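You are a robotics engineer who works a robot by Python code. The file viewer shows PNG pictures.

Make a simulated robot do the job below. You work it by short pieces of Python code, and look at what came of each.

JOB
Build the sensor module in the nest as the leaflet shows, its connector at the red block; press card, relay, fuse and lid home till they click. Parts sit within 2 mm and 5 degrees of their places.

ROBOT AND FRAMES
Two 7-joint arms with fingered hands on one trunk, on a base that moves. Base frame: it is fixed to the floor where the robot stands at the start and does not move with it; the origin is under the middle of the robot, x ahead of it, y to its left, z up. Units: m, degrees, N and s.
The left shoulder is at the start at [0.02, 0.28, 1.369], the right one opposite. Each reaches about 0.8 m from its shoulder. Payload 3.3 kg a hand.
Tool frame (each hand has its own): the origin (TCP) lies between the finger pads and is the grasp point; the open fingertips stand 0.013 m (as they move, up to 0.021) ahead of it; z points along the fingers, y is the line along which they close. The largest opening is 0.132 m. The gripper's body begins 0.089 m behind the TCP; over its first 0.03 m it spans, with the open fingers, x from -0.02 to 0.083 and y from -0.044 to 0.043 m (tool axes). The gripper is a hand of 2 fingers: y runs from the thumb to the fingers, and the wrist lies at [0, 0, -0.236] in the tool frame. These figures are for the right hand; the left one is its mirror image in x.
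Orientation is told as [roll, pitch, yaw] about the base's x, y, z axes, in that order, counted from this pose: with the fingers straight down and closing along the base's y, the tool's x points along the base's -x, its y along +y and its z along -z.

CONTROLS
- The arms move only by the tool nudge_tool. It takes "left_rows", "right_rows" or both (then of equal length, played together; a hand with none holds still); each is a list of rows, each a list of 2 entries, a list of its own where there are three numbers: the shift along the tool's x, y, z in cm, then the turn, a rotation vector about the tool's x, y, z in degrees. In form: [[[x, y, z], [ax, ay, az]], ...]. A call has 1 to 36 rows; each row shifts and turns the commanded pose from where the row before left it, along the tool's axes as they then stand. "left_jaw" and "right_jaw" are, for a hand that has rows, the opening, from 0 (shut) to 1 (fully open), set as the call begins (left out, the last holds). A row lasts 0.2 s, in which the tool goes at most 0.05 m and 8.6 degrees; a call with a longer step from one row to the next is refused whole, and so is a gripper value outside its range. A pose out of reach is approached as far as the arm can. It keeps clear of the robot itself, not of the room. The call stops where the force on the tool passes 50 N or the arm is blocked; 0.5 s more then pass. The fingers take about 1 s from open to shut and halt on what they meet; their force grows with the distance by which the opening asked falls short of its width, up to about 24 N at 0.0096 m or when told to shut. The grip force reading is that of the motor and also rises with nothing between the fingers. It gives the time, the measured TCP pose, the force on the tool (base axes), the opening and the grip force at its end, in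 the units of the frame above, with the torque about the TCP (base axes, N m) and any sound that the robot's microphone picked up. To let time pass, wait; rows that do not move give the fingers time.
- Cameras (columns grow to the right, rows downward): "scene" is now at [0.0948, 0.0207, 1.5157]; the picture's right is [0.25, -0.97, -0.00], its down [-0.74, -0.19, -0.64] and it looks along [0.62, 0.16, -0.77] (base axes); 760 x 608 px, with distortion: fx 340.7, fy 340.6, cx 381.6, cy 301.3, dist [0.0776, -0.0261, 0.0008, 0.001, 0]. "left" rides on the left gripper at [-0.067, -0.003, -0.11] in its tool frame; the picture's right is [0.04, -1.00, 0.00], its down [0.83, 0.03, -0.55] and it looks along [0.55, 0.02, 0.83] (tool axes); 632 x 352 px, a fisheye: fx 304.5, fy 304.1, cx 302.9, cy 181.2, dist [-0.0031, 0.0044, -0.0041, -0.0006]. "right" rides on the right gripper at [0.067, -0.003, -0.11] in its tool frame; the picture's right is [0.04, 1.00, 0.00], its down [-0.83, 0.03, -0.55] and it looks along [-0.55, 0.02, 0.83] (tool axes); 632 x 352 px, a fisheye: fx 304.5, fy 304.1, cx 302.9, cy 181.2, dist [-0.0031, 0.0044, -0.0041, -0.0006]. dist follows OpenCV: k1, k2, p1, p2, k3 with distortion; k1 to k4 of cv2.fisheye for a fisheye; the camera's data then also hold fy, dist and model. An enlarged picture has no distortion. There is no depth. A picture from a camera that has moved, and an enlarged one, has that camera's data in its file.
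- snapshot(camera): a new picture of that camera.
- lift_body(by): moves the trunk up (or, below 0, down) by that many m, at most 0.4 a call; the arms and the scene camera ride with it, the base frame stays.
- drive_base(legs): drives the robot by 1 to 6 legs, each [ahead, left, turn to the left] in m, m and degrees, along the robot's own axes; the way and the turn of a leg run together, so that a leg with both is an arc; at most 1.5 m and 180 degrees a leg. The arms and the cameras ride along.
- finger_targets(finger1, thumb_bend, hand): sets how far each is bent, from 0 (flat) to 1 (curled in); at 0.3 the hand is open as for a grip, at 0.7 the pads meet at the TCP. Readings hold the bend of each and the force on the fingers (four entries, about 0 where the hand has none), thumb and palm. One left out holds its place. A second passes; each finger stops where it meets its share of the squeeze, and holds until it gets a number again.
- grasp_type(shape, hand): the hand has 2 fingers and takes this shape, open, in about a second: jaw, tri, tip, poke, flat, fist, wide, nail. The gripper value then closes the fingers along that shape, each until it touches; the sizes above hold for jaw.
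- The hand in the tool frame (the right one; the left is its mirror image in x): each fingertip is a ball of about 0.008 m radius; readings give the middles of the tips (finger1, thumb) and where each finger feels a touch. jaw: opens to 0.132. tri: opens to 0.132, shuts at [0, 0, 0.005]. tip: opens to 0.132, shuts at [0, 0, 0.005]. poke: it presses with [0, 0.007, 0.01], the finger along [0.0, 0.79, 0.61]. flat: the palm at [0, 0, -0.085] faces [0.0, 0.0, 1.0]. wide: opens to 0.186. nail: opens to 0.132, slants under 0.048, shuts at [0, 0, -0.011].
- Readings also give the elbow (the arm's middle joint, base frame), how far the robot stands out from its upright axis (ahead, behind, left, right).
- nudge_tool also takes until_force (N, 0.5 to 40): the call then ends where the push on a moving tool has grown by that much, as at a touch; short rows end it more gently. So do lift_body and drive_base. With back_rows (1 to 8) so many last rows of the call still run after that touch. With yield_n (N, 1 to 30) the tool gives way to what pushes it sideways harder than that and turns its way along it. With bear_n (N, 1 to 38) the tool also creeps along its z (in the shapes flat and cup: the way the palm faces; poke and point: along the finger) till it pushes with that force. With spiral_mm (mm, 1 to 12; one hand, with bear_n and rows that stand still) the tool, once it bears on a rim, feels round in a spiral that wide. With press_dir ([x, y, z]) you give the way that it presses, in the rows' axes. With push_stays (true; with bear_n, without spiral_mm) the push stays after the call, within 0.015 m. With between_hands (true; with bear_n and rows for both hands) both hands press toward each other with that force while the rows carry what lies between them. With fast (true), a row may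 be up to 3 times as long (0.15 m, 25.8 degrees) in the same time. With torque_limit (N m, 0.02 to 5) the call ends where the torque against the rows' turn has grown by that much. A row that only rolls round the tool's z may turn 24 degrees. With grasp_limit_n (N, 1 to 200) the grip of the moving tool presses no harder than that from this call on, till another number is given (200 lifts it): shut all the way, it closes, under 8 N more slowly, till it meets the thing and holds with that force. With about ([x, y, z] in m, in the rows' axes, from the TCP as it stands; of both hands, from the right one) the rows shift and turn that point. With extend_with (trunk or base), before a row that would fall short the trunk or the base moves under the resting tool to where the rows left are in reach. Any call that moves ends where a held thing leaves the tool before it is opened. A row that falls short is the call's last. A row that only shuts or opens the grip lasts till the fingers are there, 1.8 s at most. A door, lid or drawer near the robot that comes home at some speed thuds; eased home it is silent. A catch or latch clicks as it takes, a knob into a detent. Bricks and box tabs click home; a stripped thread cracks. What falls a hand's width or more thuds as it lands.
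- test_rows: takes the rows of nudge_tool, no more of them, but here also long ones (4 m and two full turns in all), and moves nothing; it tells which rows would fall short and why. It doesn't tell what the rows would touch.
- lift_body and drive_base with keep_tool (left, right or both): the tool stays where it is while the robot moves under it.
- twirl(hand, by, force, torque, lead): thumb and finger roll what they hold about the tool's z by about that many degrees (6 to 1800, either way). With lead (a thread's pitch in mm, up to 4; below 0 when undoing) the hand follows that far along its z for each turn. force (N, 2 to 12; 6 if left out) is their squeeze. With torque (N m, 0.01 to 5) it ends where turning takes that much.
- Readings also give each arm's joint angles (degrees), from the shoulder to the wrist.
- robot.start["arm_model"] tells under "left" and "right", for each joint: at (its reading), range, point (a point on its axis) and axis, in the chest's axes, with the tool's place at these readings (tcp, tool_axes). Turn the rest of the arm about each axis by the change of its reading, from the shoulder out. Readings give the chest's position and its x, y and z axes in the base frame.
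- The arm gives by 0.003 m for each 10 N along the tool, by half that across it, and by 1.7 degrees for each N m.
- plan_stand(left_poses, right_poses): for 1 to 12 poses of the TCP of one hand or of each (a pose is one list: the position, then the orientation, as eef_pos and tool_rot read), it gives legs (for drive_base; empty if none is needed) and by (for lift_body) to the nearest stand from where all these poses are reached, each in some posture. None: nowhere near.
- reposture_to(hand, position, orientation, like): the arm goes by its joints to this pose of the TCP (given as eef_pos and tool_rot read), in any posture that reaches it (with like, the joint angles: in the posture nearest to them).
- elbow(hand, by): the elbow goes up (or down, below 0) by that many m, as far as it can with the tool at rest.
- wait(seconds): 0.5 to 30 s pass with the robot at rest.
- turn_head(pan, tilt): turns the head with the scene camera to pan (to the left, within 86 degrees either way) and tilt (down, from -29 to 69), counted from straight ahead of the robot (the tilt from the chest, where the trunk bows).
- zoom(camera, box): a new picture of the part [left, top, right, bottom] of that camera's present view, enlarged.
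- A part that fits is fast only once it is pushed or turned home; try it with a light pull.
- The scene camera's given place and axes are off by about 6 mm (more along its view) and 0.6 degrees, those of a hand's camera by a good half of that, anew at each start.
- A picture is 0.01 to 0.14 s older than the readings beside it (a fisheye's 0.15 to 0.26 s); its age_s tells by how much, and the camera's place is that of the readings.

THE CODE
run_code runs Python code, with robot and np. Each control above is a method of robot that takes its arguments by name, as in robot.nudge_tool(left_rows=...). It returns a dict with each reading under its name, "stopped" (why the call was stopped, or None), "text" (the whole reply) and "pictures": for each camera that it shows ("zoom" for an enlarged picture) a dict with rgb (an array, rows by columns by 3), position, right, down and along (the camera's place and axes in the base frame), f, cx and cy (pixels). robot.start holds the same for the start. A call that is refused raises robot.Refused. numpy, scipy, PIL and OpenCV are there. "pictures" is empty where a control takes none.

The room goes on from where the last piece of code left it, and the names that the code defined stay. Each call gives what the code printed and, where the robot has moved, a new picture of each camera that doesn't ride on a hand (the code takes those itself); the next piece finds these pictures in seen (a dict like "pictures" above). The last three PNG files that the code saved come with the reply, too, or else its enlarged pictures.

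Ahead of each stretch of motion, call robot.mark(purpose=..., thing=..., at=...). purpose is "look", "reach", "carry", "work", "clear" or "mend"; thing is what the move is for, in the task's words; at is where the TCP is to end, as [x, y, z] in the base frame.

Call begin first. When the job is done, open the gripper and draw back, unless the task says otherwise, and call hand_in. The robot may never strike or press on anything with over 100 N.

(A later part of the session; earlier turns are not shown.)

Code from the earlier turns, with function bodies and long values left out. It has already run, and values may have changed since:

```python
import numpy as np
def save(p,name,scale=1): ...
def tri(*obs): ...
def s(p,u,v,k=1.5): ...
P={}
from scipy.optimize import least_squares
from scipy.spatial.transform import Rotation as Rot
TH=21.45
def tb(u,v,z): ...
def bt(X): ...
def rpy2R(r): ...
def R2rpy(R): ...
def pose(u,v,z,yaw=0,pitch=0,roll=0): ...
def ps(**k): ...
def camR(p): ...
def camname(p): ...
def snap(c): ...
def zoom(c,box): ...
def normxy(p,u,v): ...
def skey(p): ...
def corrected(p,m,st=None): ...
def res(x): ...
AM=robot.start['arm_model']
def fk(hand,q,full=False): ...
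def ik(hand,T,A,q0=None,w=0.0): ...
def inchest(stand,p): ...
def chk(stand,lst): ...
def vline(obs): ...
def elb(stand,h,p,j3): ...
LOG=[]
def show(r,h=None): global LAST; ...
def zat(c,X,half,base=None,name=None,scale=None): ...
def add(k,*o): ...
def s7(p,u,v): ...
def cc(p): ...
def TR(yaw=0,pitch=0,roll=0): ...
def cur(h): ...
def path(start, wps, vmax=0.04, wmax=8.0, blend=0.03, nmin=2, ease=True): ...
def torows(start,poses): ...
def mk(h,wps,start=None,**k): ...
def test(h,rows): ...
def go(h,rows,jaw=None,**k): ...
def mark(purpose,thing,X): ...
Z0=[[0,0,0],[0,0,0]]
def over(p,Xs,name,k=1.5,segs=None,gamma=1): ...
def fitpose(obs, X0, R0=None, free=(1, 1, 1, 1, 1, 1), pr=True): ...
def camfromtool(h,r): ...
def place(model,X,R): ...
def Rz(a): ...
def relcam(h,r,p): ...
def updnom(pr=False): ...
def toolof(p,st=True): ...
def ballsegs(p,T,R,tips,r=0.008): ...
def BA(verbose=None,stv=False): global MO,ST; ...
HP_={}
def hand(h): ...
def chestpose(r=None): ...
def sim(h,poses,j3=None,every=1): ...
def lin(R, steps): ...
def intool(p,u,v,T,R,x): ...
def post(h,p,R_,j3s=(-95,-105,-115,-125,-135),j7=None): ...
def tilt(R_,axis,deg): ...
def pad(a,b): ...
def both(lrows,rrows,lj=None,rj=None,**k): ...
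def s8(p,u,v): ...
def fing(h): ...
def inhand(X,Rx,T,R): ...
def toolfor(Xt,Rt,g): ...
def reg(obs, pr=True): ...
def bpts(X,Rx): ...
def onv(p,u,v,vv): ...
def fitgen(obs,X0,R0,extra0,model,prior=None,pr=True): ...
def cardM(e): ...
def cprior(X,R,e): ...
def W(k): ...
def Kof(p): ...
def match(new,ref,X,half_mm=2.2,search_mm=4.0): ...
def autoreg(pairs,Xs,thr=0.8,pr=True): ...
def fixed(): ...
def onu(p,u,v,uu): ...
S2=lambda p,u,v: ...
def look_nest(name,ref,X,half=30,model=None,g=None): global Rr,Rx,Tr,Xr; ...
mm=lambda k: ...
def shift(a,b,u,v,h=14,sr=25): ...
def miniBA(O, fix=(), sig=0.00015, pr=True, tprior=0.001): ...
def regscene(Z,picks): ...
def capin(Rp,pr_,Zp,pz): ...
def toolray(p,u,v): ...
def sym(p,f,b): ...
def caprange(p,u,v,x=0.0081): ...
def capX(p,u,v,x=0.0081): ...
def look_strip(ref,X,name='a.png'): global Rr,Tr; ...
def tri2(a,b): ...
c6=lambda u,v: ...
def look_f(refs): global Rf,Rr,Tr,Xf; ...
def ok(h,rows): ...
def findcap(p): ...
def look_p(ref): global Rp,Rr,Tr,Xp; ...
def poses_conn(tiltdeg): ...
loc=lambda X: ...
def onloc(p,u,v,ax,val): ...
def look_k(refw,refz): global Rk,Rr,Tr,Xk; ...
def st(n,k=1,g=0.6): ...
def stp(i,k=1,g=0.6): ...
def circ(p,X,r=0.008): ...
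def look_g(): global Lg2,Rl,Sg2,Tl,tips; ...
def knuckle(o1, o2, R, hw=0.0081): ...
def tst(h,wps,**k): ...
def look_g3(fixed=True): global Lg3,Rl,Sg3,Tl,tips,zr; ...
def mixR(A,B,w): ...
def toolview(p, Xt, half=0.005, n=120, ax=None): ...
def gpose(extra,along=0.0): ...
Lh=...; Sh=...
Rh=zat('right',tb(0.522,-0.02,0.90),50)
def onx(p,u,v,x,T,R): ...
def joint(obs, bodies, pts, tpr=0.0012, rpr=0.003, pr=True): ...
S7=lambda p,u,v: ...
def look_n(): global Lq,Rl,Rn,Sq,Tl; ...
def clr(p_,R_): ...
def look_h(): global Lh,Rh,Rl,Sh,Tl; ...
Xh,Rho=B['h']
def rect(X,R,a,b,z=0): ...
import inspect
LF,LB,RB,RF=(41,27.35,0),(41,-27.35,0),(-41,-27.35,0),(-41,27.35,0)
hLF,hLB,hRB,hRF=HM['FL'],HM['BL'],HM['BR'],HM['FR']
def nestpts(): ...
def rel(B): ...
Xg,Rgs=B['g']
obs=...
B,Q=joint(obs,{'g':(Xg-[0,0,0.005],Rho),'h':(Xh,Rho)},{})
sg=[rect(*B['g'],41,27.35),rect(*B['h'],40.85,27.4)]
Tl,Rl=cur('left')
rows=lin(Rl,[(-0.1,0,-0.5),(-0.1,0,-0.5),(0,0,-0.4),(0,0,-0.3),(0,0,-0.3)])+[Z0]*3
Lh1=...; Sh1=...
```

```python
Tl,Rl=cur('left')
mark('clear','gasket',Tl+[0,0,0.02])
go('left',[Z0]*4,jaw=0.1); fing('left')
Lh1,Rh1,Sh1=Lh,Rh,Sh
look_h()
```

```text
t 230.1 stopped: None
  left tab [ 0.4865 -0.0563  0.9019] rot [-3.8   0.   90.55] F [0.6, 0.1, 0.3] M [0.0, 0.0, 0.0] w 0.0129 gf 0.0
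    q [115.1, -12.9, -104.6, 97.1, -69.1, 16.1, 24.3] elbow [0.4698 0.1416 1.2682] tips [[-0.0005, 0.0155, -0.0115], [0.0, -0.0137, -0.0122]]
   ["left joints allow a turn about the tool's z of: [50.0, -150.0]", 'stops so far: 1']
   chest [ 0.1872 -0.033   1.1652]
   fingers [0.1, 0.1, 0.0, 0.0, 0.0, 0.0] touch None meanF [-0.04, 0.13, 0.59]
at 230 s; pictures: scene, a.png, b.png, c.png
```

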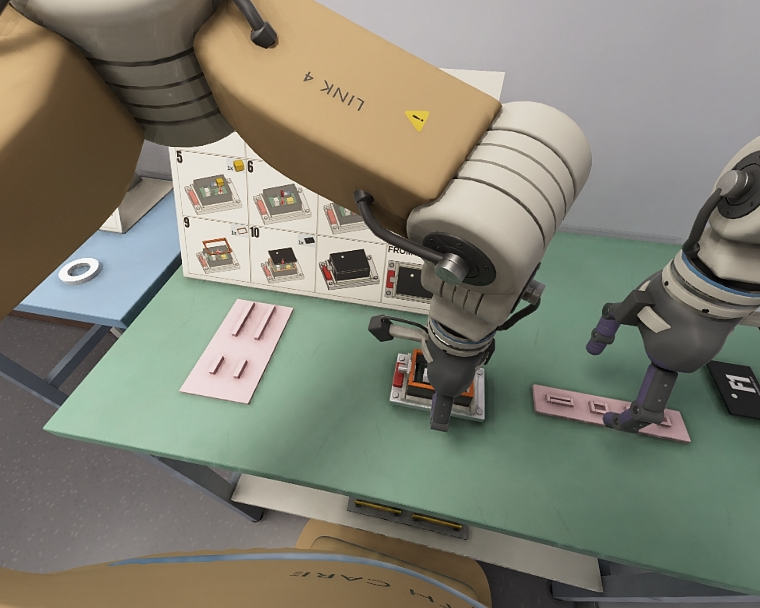

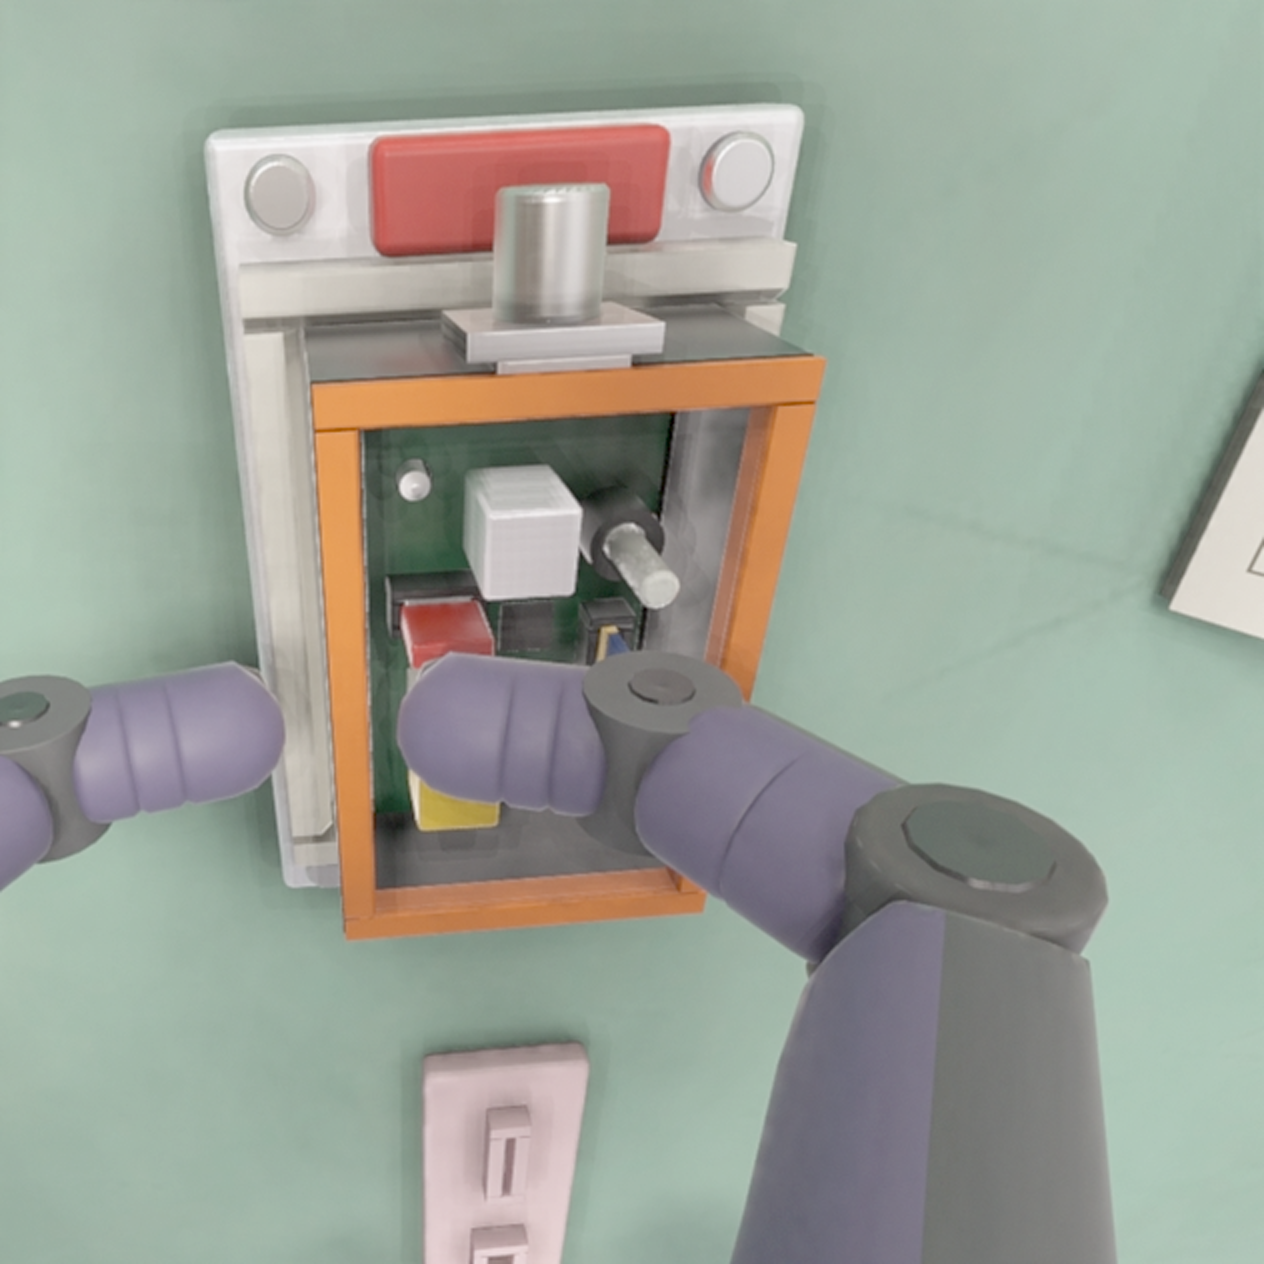

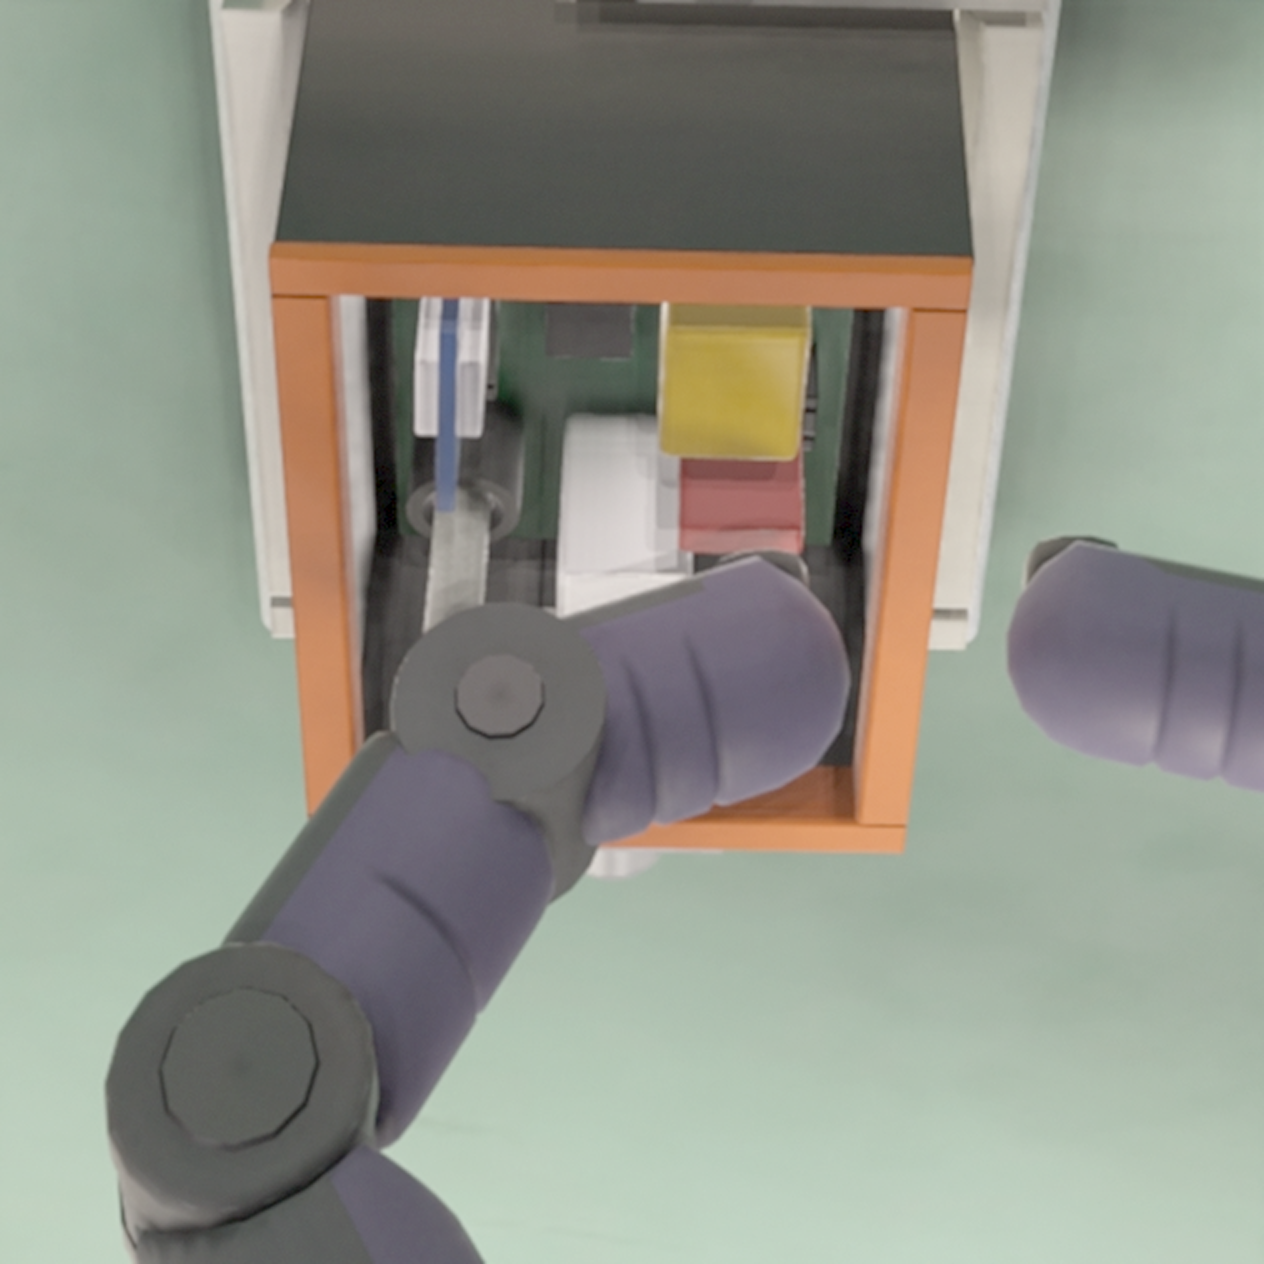

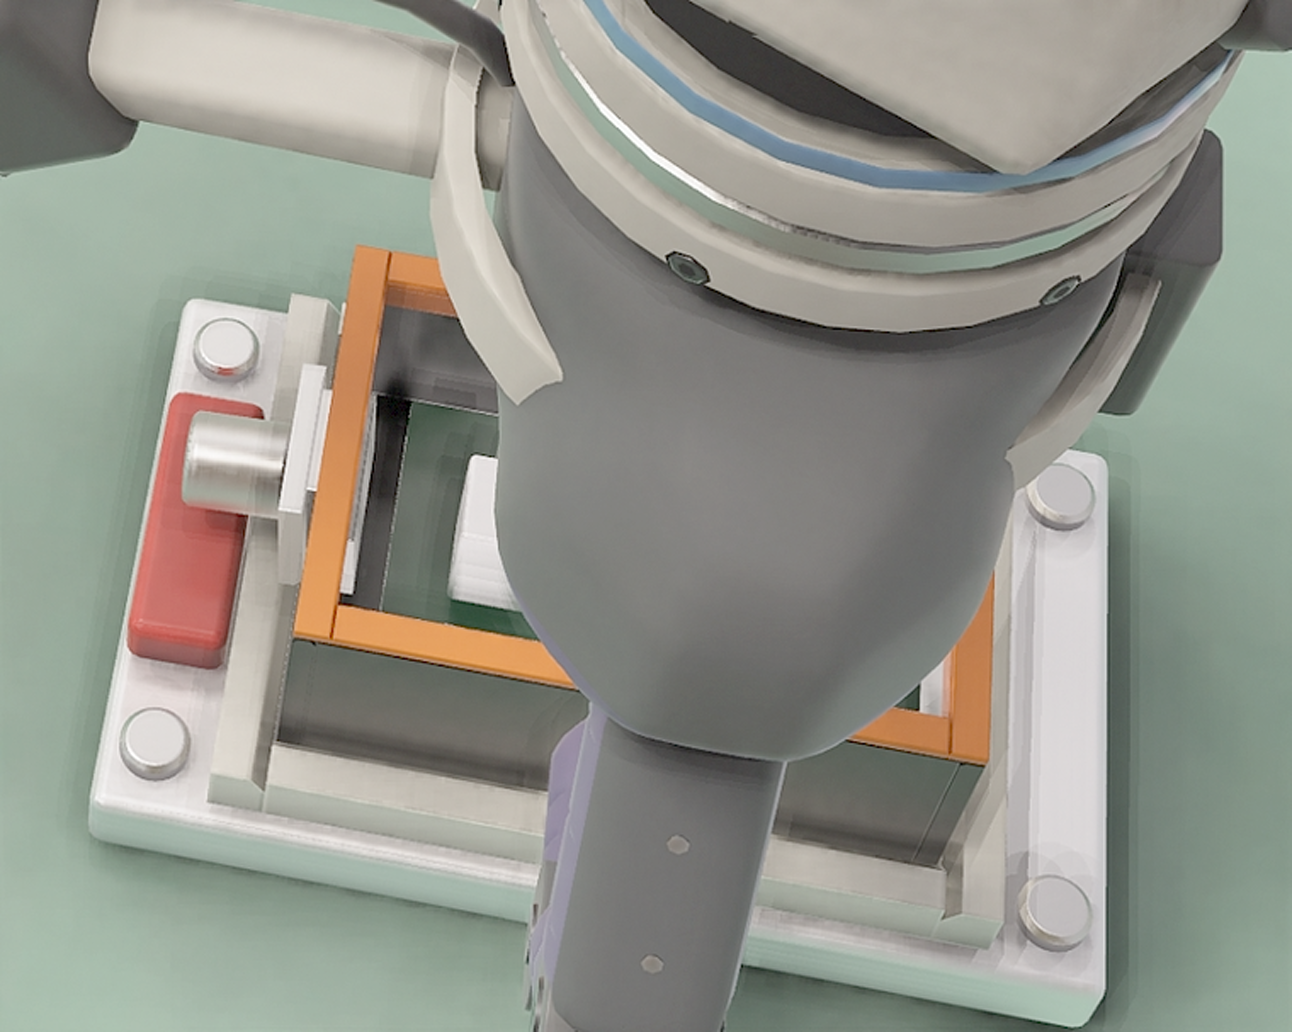

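```python
print({k:np.round(bt(P[k])*1000,1) for k in P if 'lid' in k})
sc=snap('scene'); save(sc,'a.png',1.5)
Sl=zat('scene',tb(0.597,-0.456,0.868),50,base=sc); over(Sl,[P[k] for k in P if 'lid' in k],'b.png',k=1.5,gamma=0.6)
q=zoom('scene',[250,215,450,315]); save(q,'c.png',1.5)
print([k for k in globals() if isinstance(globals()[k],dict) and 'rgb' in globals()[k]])
```

```text
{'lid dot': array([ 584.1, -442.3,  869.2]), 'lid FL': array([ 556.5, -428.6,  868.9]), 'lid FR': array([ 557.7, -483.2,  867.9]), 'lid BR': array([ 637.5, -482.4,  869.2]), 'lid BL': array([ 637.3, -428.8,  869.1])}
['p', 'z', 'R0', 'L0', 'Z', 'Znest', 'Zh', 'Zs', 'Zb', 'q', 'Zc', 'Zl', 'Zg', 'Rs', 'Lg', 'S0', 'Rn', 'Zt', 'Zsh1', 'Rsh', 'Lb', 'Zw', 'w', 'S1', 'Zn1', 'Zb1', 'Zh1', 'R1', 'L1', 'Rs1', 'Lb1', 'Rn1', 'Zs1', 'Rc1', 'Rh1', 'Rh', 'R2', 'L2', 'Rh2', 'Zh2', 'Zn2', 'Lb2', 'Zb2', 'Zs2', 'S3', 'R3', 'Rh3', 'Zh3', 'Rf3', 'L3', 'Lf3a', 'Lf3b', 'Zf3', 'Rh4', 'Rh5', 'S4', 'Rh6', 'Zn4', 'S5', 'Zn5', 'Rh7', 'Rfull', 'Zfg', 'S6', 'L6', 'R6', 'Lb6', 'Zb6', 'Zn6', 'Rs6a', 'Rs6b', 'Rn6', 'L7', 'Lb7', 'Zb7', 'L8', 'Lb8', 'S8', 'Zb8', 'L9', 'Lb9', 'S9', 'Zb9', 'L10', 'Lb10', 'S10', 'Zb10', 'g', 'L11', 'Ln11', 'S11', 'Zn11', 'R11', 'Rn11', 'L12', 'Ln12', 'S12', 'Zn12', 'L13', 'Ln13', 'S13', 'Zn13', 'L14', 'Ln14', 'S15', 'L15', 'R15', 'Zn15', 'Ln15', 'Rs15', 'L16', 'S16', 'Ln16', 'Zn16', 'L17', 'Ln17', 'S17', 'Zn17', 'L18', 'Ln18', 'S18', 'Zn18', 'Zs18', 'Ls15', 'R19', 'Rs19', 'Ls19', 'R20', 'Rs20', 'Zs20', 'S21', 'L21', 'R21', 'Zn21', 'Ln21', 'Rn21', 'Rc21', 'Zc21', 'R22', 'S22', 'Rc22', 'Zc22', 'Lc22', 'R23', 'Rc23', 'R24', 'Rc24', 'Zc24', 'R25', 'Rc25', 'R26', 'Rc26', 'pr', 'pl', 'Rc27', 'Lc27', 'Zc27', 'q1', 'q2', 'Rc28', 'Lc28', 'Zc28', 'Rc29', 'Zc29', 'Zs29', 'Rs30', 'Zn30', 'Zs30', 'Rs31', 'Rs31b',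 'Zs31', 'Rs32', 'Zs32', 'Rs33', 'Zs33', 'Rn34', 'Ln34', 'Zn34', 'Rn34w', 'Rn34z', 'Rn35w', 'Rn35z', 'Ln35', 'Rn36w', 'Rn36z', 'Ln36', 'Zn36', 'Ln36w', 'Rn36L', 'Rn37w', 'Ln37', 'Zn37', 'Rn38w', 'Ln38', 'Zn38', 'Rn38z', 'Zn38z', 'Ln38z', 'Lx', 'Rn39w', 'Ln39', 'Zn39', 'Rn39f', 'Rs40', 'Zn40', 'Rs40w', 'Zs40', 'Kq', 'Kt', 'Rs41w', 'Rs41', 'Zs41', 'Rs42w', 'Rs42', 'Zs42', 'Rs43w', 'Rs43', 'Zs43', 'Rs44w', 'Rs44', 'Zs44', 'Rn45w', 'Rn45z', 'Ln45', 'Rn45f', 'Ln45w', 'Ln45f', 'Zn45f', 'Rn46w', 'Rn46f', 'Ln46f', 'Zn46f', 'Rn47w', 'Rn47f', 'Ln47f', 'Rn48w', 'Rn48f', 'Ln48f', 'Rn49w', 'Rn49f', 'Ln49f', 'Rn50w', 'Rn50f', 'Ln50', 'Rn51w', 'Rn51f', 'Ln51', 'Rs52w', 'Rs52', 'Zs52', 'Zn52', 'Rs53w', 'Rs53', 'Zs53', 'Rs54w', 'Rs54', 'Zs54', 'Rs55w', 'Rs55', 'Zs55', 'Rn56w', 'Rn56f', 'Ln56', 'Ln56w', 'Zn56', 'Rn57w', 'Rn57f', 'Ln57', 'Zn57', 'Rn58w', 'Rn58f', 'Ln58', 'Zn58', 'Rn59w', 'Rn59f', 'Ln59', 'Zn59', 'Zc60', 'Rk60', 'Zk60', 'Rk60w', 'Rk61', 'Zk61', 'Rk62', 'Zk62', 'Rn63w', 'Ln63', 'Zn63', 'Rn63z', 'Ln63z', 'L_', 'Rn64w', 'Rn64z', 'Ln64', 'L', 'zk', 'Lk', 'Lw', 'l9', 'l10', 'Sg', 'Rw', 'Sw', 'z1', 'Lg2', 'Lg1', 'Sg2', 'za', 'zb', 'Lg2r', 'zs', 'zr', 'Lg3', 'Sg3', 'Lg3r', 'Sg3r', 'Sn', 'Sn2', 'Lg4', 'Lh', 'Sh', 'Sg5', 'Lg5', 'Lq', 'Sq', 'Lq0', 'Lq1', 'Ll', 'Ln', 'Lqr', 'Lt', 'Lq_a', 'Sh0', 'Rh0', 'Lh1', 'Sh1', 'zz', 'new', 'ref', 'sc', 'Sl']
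at 230 s; pictures: a.png, b.png, c.png
```

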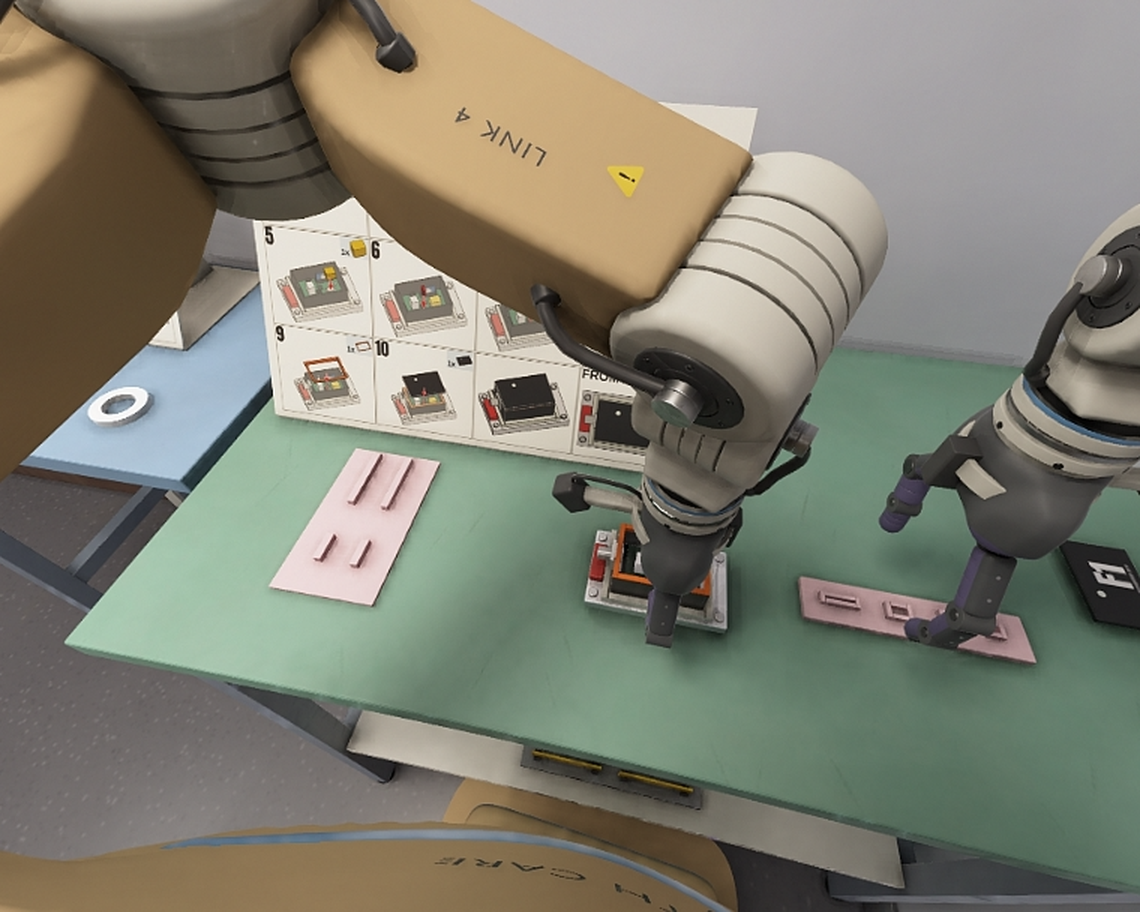

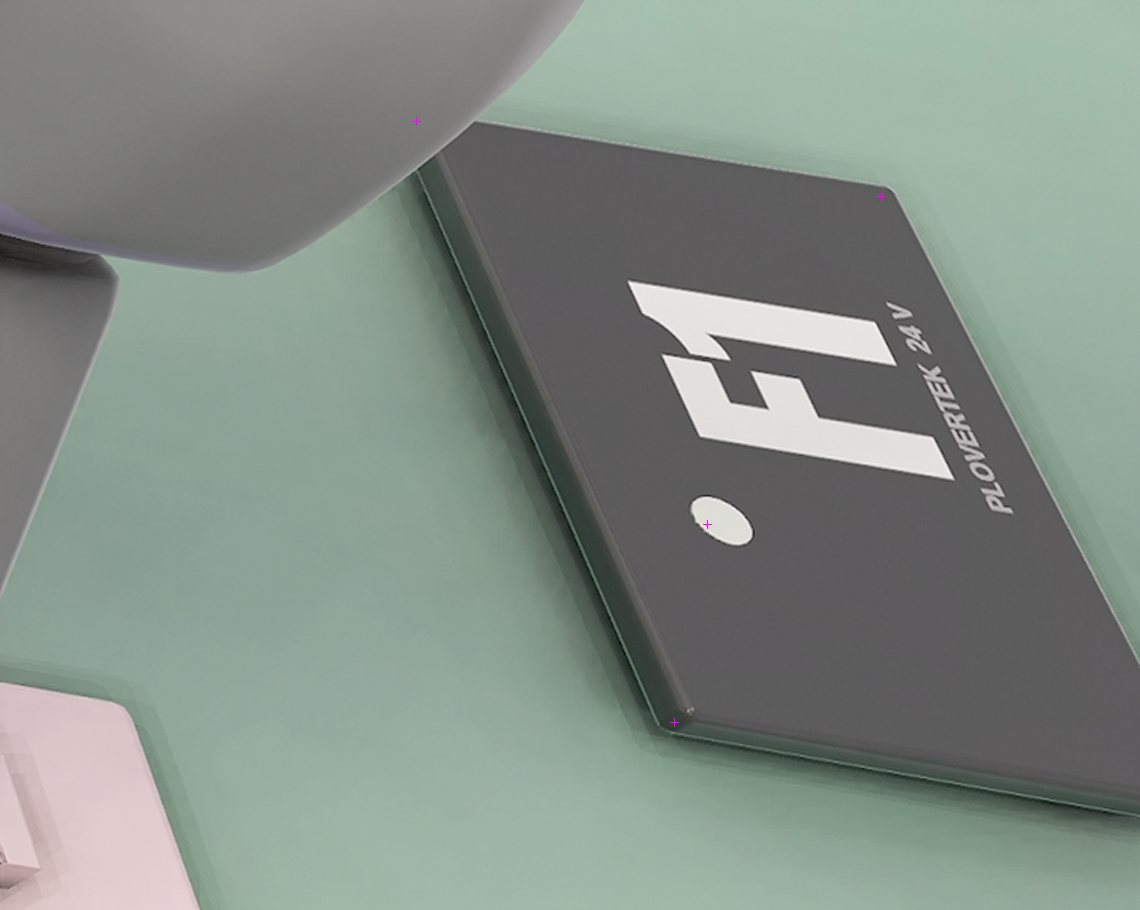

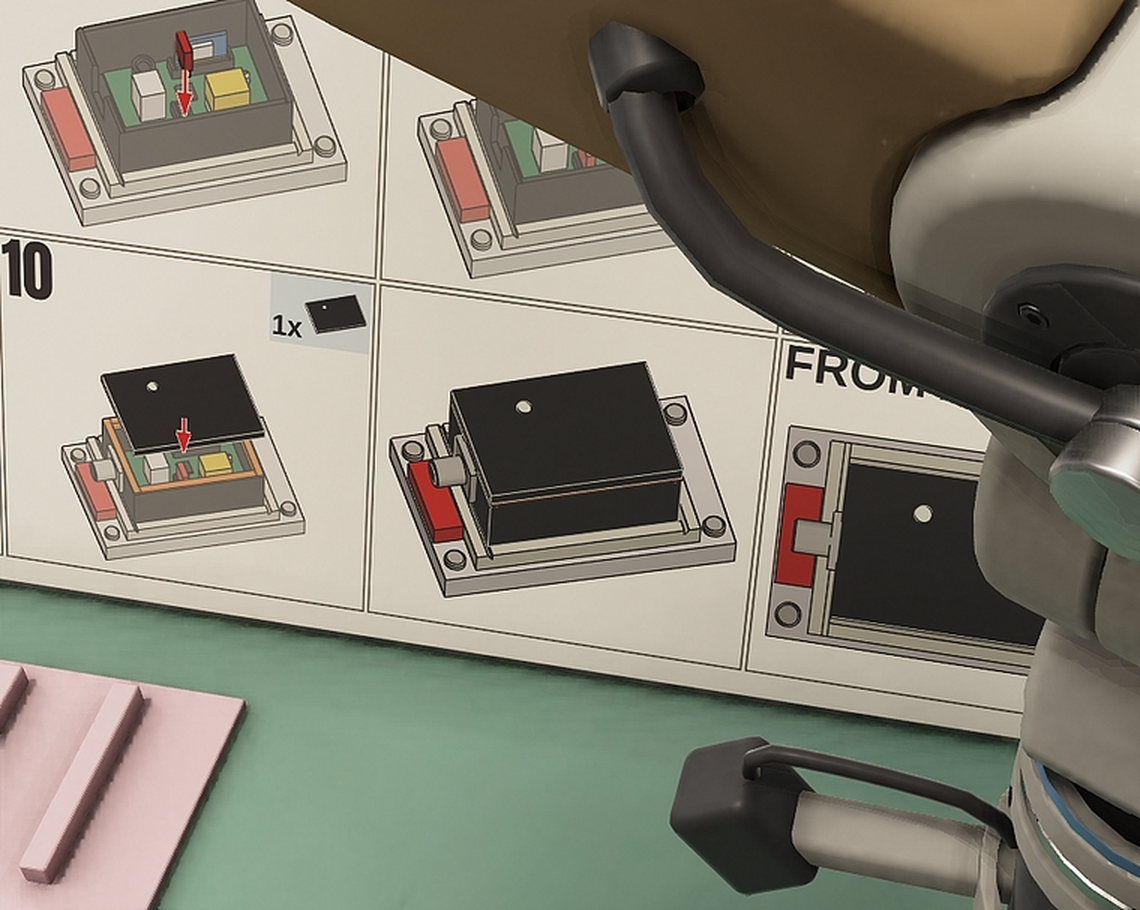

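```python
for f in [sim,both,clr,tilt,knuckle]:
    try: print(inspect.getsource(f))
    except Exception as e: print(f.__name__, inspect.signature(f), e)
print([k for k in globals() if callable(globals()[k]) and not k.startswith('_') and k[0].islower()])
print({k:np.round(bt(P[k])*1000,0) for k in P if 'wall' in k or 'table' in k or 'corner' in k})
for r in LOG:
    if abs(r['right_tool_rot'][2]-TH-180)<30 or abs(r['right_tool_rot'][2]-TH+180)<30: print(r['time_s'],np.round(bt(r['right_eef_pos']),3),r['right_tool_rot'],np.round(bt(r['right_elbow']),3),r['right_joint angles'])
print()
for r in LOG[::6]: print(r['time_s'],np.round(bt(r['right_eef_pos']),3),r['right_tool_rot'],np.round(bt(r['right_elbow']),3),r['right_joint angles'])
```

```text
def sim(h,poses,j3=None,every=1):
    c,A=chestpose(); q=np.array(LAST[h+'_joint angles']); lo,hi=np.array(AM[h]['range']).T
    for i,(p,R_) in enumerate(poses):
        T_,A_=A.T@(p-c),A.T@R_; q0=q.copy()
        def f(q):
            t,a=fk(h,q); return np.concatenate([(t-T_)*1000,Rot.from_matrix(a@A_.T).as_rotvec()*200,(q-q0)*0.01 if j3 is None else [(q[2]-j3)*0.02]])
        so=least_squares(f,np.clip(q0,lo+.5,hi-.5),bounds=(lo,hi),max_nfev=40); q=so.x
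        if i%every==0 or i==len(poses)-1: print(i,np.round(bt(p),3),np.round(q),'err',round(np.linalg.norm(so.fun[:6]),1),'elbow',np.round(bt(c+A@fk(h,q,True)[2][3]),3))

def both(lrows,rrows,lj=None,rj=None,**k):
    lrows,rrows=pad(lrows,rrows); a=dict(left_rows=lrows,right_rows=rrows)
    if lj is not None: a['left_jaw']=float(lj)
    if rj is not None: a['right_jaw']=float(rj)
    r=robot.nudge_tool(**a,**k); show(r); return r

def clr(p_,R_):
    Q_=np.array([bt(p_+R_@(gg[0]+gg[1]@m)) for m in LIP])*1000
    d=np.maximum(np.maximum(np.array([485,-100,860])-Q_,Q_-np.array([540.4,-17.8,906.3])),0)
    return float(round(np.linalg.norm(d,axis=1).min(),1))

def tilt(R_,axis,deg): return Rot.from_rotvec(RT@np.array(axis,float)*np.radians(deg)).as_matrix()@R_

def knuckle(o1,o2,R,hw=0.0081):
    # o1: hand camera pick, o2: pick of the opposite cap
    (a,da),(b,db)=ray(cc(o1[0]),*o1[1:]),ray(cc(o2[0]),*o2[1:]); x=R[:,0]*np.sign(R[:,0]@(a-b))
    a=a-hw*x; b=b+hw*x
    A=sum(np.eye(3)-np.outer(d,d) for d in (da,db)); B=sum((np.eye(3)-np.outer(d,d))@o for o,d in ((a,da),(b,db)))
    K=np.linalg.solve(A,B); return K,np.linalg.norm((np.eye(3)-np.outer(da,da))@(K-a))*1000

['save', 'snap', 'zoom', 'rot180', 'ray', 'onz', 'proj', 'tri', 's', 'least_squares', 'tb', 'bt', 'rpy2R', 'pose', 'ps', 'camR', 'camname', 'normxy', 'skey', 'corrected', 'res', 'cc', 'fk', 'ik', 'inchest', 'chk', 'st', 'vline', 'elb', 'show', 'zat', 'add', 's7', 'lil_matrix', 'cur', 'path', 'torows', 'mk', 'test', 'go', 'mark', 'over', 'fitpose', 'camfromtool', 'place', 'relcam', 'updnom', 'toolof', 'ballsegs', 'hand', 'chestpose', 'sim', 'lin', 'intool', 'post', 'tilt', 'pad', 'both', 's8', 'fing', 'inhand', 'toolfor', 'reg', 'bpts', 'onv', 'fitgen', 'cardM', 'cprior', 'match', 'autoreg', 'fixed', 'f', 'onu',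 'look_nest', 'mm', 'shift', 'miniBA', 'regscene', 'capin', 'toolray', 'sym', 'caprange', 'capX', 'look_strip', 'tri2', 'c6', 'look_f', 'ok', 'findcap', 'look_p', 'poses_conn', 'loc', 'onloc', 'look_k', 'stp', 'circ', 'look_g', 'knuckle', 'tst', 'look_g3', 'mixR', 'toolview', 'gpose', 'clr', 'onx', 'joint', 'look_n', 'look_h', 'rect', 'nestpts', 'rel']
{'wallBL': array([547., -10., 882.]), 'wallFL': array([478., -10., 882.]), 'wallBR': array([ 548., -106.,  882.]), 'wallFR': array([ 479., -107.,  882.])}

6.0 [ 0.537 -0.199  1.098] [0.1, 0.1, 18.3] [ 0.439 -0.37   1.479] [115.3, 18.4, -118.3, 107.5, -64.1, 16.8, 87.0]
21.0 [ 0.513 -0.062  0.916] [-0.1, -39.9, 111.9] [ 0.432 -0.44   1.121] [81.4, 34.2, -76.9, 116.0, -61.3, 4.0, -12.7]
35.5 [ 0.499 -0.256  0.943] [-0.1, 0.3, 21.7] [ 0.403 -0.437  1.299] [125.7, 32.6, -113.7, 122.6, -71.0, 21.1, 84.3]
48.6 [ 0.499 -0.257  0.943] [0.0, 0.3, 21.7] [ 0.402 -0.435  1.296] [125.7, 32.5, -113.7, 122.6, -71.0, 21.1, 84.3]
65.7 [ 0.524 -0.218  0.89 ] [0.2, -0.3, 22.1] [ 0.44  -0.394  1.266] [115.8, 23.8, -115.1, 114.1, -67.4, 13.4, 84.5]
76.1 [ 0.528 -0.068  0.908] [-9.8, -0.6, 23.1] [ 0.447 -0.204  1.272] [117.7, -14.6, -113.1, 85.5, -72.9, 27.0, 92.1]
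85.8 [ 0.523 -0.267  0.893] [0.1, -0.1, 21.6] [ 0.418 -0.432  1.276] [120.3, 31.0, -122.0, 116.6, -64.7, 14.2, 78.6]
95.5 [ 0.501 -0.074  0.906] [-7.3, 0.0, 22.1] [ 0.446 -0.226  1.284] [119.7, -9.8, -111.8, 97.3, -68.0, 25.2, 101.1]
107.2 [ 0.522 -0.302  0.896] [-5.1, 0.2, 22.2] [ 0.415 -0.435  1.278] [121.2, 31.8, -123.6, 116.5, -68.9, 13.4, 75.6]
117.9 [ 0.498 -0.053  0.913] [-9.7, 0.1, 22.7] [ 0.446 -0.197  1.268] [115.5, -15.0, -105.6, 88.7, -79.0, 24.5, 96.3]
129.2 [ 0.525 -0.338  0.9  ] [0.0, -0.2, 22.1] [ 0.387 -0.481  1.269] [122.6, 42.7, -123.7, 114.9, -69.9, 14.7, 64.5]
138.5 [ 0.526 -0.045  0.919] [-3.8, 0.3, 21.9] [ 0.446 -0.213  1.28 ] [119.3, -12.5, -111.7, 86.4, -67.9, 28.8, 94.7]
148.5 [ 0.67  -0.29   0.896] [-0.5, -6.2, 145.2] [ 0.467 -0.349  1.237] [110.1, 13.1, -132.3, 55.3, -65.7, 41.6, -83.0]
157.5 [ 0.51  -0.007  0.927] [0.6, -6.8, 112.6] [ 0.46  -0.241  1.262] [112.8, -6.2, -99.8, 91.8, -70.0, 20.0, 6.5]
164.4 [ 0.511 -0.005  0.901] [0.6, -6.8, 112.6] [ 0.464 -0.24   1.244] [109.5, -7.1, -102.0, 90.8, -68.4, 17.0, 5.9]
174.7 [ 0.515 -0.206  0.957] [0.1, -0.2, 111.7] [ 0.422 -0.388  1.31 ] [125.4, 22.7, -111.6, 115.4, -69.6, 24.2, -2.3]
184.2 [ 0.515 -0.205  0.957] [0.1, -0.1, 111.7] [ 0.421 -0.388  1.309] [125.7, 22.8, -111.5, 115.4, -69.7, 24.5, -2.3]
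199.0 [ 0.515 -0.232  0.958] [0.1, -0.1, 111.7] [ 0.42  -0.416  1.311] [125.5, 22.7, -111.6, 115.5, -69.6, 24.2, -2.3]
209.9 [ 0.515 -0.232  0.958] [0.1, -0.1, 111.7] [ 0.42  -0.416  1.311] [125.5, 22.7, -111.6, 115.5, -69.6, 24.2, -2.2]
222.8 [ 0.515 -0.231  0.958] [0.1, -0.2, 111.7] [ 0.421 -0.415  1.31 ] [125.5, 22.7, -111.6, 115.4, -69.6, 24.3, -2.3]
at 230 s; pictures: none, as the robot has not moved
```

```python
Rp=TR(180)
Xl0=tb(0.5975,-0.4565,0.869)
st=cur('right')
hov=Xl0+[0,0,0.045]
poses=path(st,[(tb(0.575,-0.40,0.955),TR(160)),(hov,Rp)],vmax=0.03,wmax=7.5,blend=0.04)
sim('right',poses,every=3)
rr=torows(st,poses); ok('right',rr)
for yaw in (180,0,90):
    print(yaw,tst('right',[(hov,TR(135 if yaw==180 else yaw)),(hov,TR(yaw)),(Xl0+[0,0,0.004],TR(yaw))]))
print(AM['right']['range'])
stl=cur('left')
lr=mk('left',[(stl[0]+[0,0,0.03],stl[1]),(tb(0.50,0.02,0.965),TR(90,0,-2)),(tb(0.515,0.12,0.975),TR(90))],vmax=0.025,blend=0.03); ok('left',lr)
print(np.round(np.array([r[0] for r in lr]),2))
```

```text
0 [ 0.516 -0.234  0.958] [ 125.   22. -112.  113.  -70.   25.   -5.] err 0.0 elbow [ 0.42  -0.414  1.309]
3 [ 0.528 -0.266  0.957] [ 127.   26. -117.  112.  -69.   25.  -25.] err 0.0 elbow [ 0.411 -0.434  1.309]
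6 [ 0.545 -0.315  0.956] [ 129.   31. -123.  108.  -69.   26.  -56.] err 0.0 elbow [ 0.397 -0.456  1.309]
9 [ 0.562 -0.364  0.956] [ 131.   34. -131.  101.  -67.   28.  -87.] err 0.0 elbow [ 0.387 -0.47   1.309]
12 [ 0.581 -0.415  0.942] [ 130.   35. -140.   93.  -64.   29. -118.] err 0.0 elbow [ 0.386 -0.477  1.303]
15 [ 0.596 -0.454  0.916] [ 127.   35. -146.   84.  -58.   31. -138.] err 0.0 elbow [ 0.395 -0.479  1.288]
16 [ 0.598 -0.456  0.914] [ 127.   35. -147.   84.  -58.   31. -139.] err 0.0 elbow [ 0.395 -0.479  1.287]
17 rows: every row is in reach
180 every row is in reach
0 every row is in reach
90 every row is in reach
[[-66.0, 170.0], [-23.0, 147.0], [-147.0, 147.0], [2.0, 144.0], [-84.0, 84.0], [-115.0, 115.0], [-172.0, 172.0]]
13 rows: every row is in reach
[[-0.   -0.02 -0.37]
 [-0.13 -0.09 -1.04]
 [-0.71 -0.23 -1.41]
 [-1.41 -0.34 -1.1 ]
 [-1.9  -0.4  -0.83]
 [-1.94 -0.39 -0.78]
 [-1.99 -0.36 -0.57]
 [-2.05 -0.33 -0.36]
 [-2.09 -0.32 -0.21]
 [-2.1  -0.32 -0.2 ]
 [-1.82 -0.28 -0.18]
 [-1.1  -0.17 -0.11]
 [-0.37 -0.06 -0.04]]
at 230 s; pictures: scene
```

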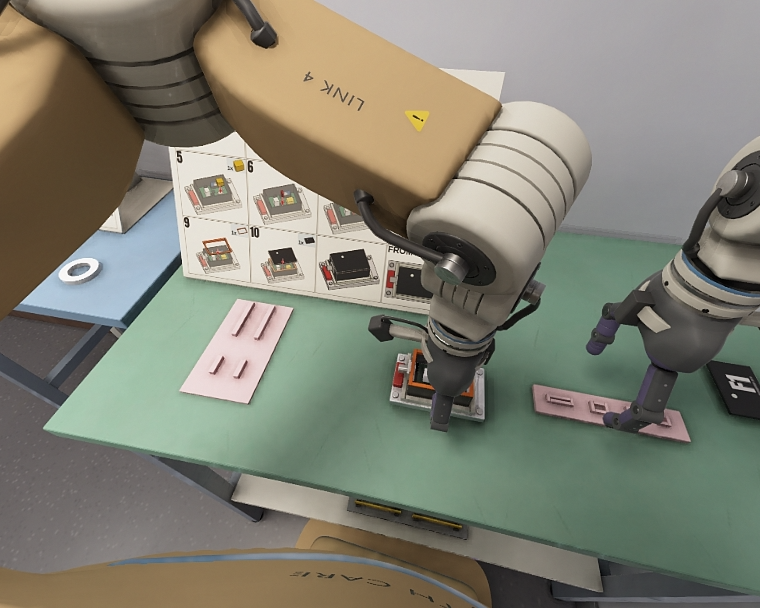

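```python
for j3 in (-147,-140,-135,-130,-125,-120,-110):
    c,A=chestpose(); lo,hi=np.array(AM['right']['range']).T
    T_,A_=A.T@(hov-c),A.T@Rp
    def f_(q):
        t,a=fk('right',q); return np.concatenate([(t-T_)*1000,Rot.from_matrix(a@A_.T).as_rotvec()*200,[(q[2]-j3)*1]])
    so=least_squares(f_,np.array([127,35,-146,84,-58,31,-139.]),bounds=(lo,hi)); q=so.x
    print(j3,np.round(q),round(np.linalg.norm(so.fun),2),np.round(bt(c+A@fk('right',q,True)[2][3]),3))
# wall position from the picture: foot of wall along table's right edge
sc=snap('scene'); over(sc,[tb(u,-0.58,z) for u in np.arange(0.5,1.0,0.05) for z in (0.861,0.95,1.05,1.15)],'a.png',k=1.5)
```

```text
-147 [ 127.   35. -147.   84.  -57.   31. -139.] 0.0 [ 0.395 -0.478  1.287]
-140 [ 124.   37. -140.   82.  -64.   29. -142.] 0.0 [ 0.396 -0.486  1.275]
-135 [ 122.   38. -135.   81.  -68.   26. -144.] 0.0 [ 0.396 -0.491  1.267]
-130 [ 119.   40. -130.   80.  -72.   24. -146.] 0.0 [ 0.397 -0.495  1.258]
-125 [ 117.   41. -125.   79.  -76.   22. -148.] 0.0 [ 0.397 -0.498  1.25 ]
-120 [ 115.   42. -120.   78.  -79.   19. -150.] 0.0 [ 0.398 -0.501  1.242]
-110 [ 111.   43. -112.   76.  -84.   15. -152.] 2.63 [ 0.398 -0.505  1.229]
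at 230 s; pictures: a.png
```

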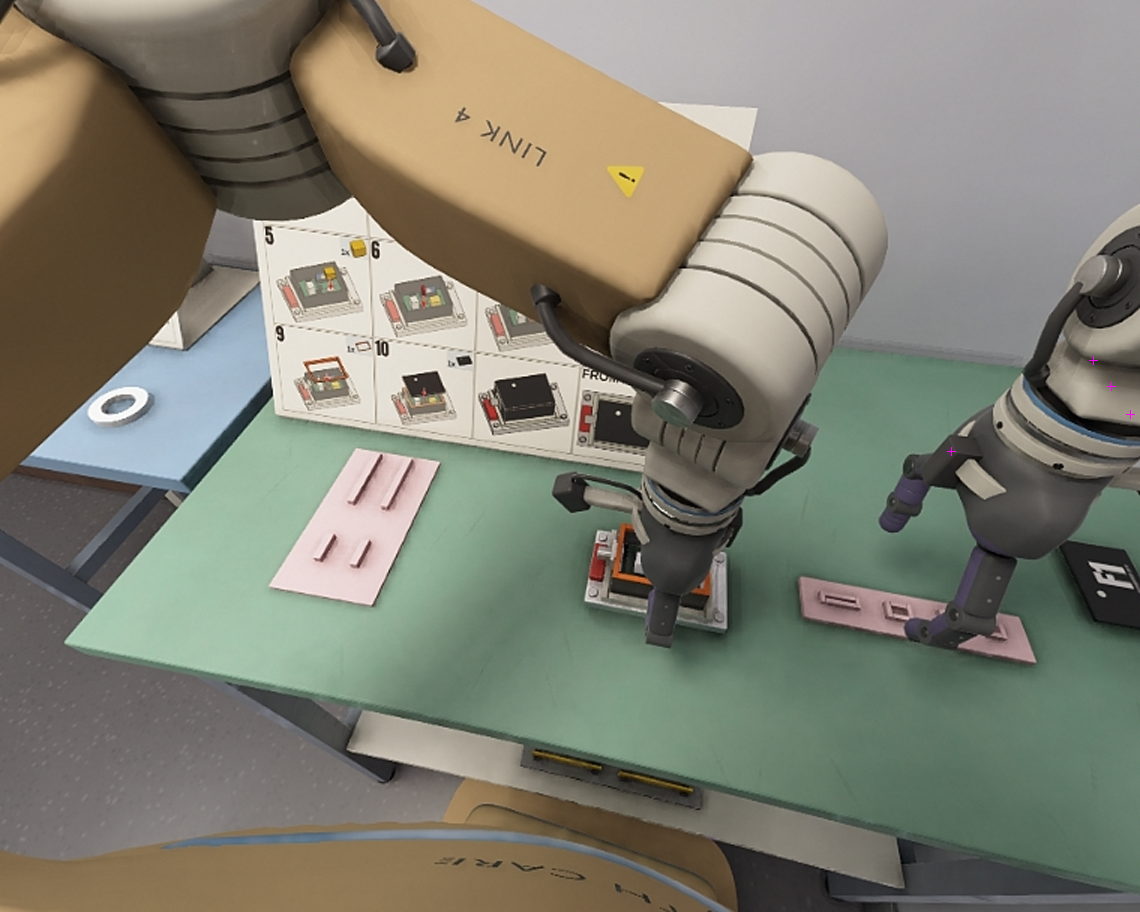

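```python
hov=Xl0+[0,0,0.035]
rr=mk('right',[(tb(0.585,-0.42,0.95),TR(165)),(hov,Rp)],vmax=0.032,wmax=7.8,blend=0.04)+[Z0]*2
if ok('right',rr) and ok('left',lr):
    mark('reach','lid',Xl0+[0,0,0.005])
    both(lr,rr,rj=0.5)
    hand('left'); hand('right')
    Lh1,Sh1=Lh,Sh
    Lh=zat('left',tb(0.513,-0.058,0.900),60,base=HP_['left']); Sh=zat('scene',tb(0.513,-0.058,0.903),60)
    Rl_=zat('right',Xl0,150,base=HP_['right'])
    over(Lh,[],'a.png',k=2,gamma=0.55); over(Sh,[],'b.png',k=1.7,gamma=0.55); over(Rl_,[],'c.png',k=2,gamma=0.6)
```

```text
18 rows: every row is in reach
13 rows: every row is in reach
t 234.5 stopped: None
  left tab [0.5159 0.1209 0.9742] rot [-0.4   0.1  89.95] F [0.6, -1.3, 0.0] M [0.0, 0.01, 0.0] w 0.0129 gf 0.1
    q [127.1, 22.6, -107.3, 119.1, -71.2, 26.0, 9.2] elbow [0.4574 0.3185 1.3196] tips [[-0.0005, 0.0155, -0.0115], [0.0, -0.0137, -0.0122]]
  right tab [ 0.596  -0.4543  0.9047] rot [  -0.1     0.3  -179.65] F [-0.5, 0.4, 0.3] M [0.01, 0.0, -0.01] w 0.0652 gf 0.0
    q [121.1, 40.1, -134.0, 84.1, -67.7, 23.9, -143.2] elbow [ 0.3925 -0.4941  1.2646] tips [[-0.0003, 0.0411, 0.0049], [-0.0001, -0.0408, 0.0051]]
   ["left joints allow a turn about the tool's z of: [180.0, -160.0]", "right joints allow a turn about the tool's z of: [320.0, -30.0]", 'stops so far: 1']
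   chest [ 0.1873 -0.0333  1.167 ]
at 235 s; pictures: scene, a.png, b.png, c.png
```

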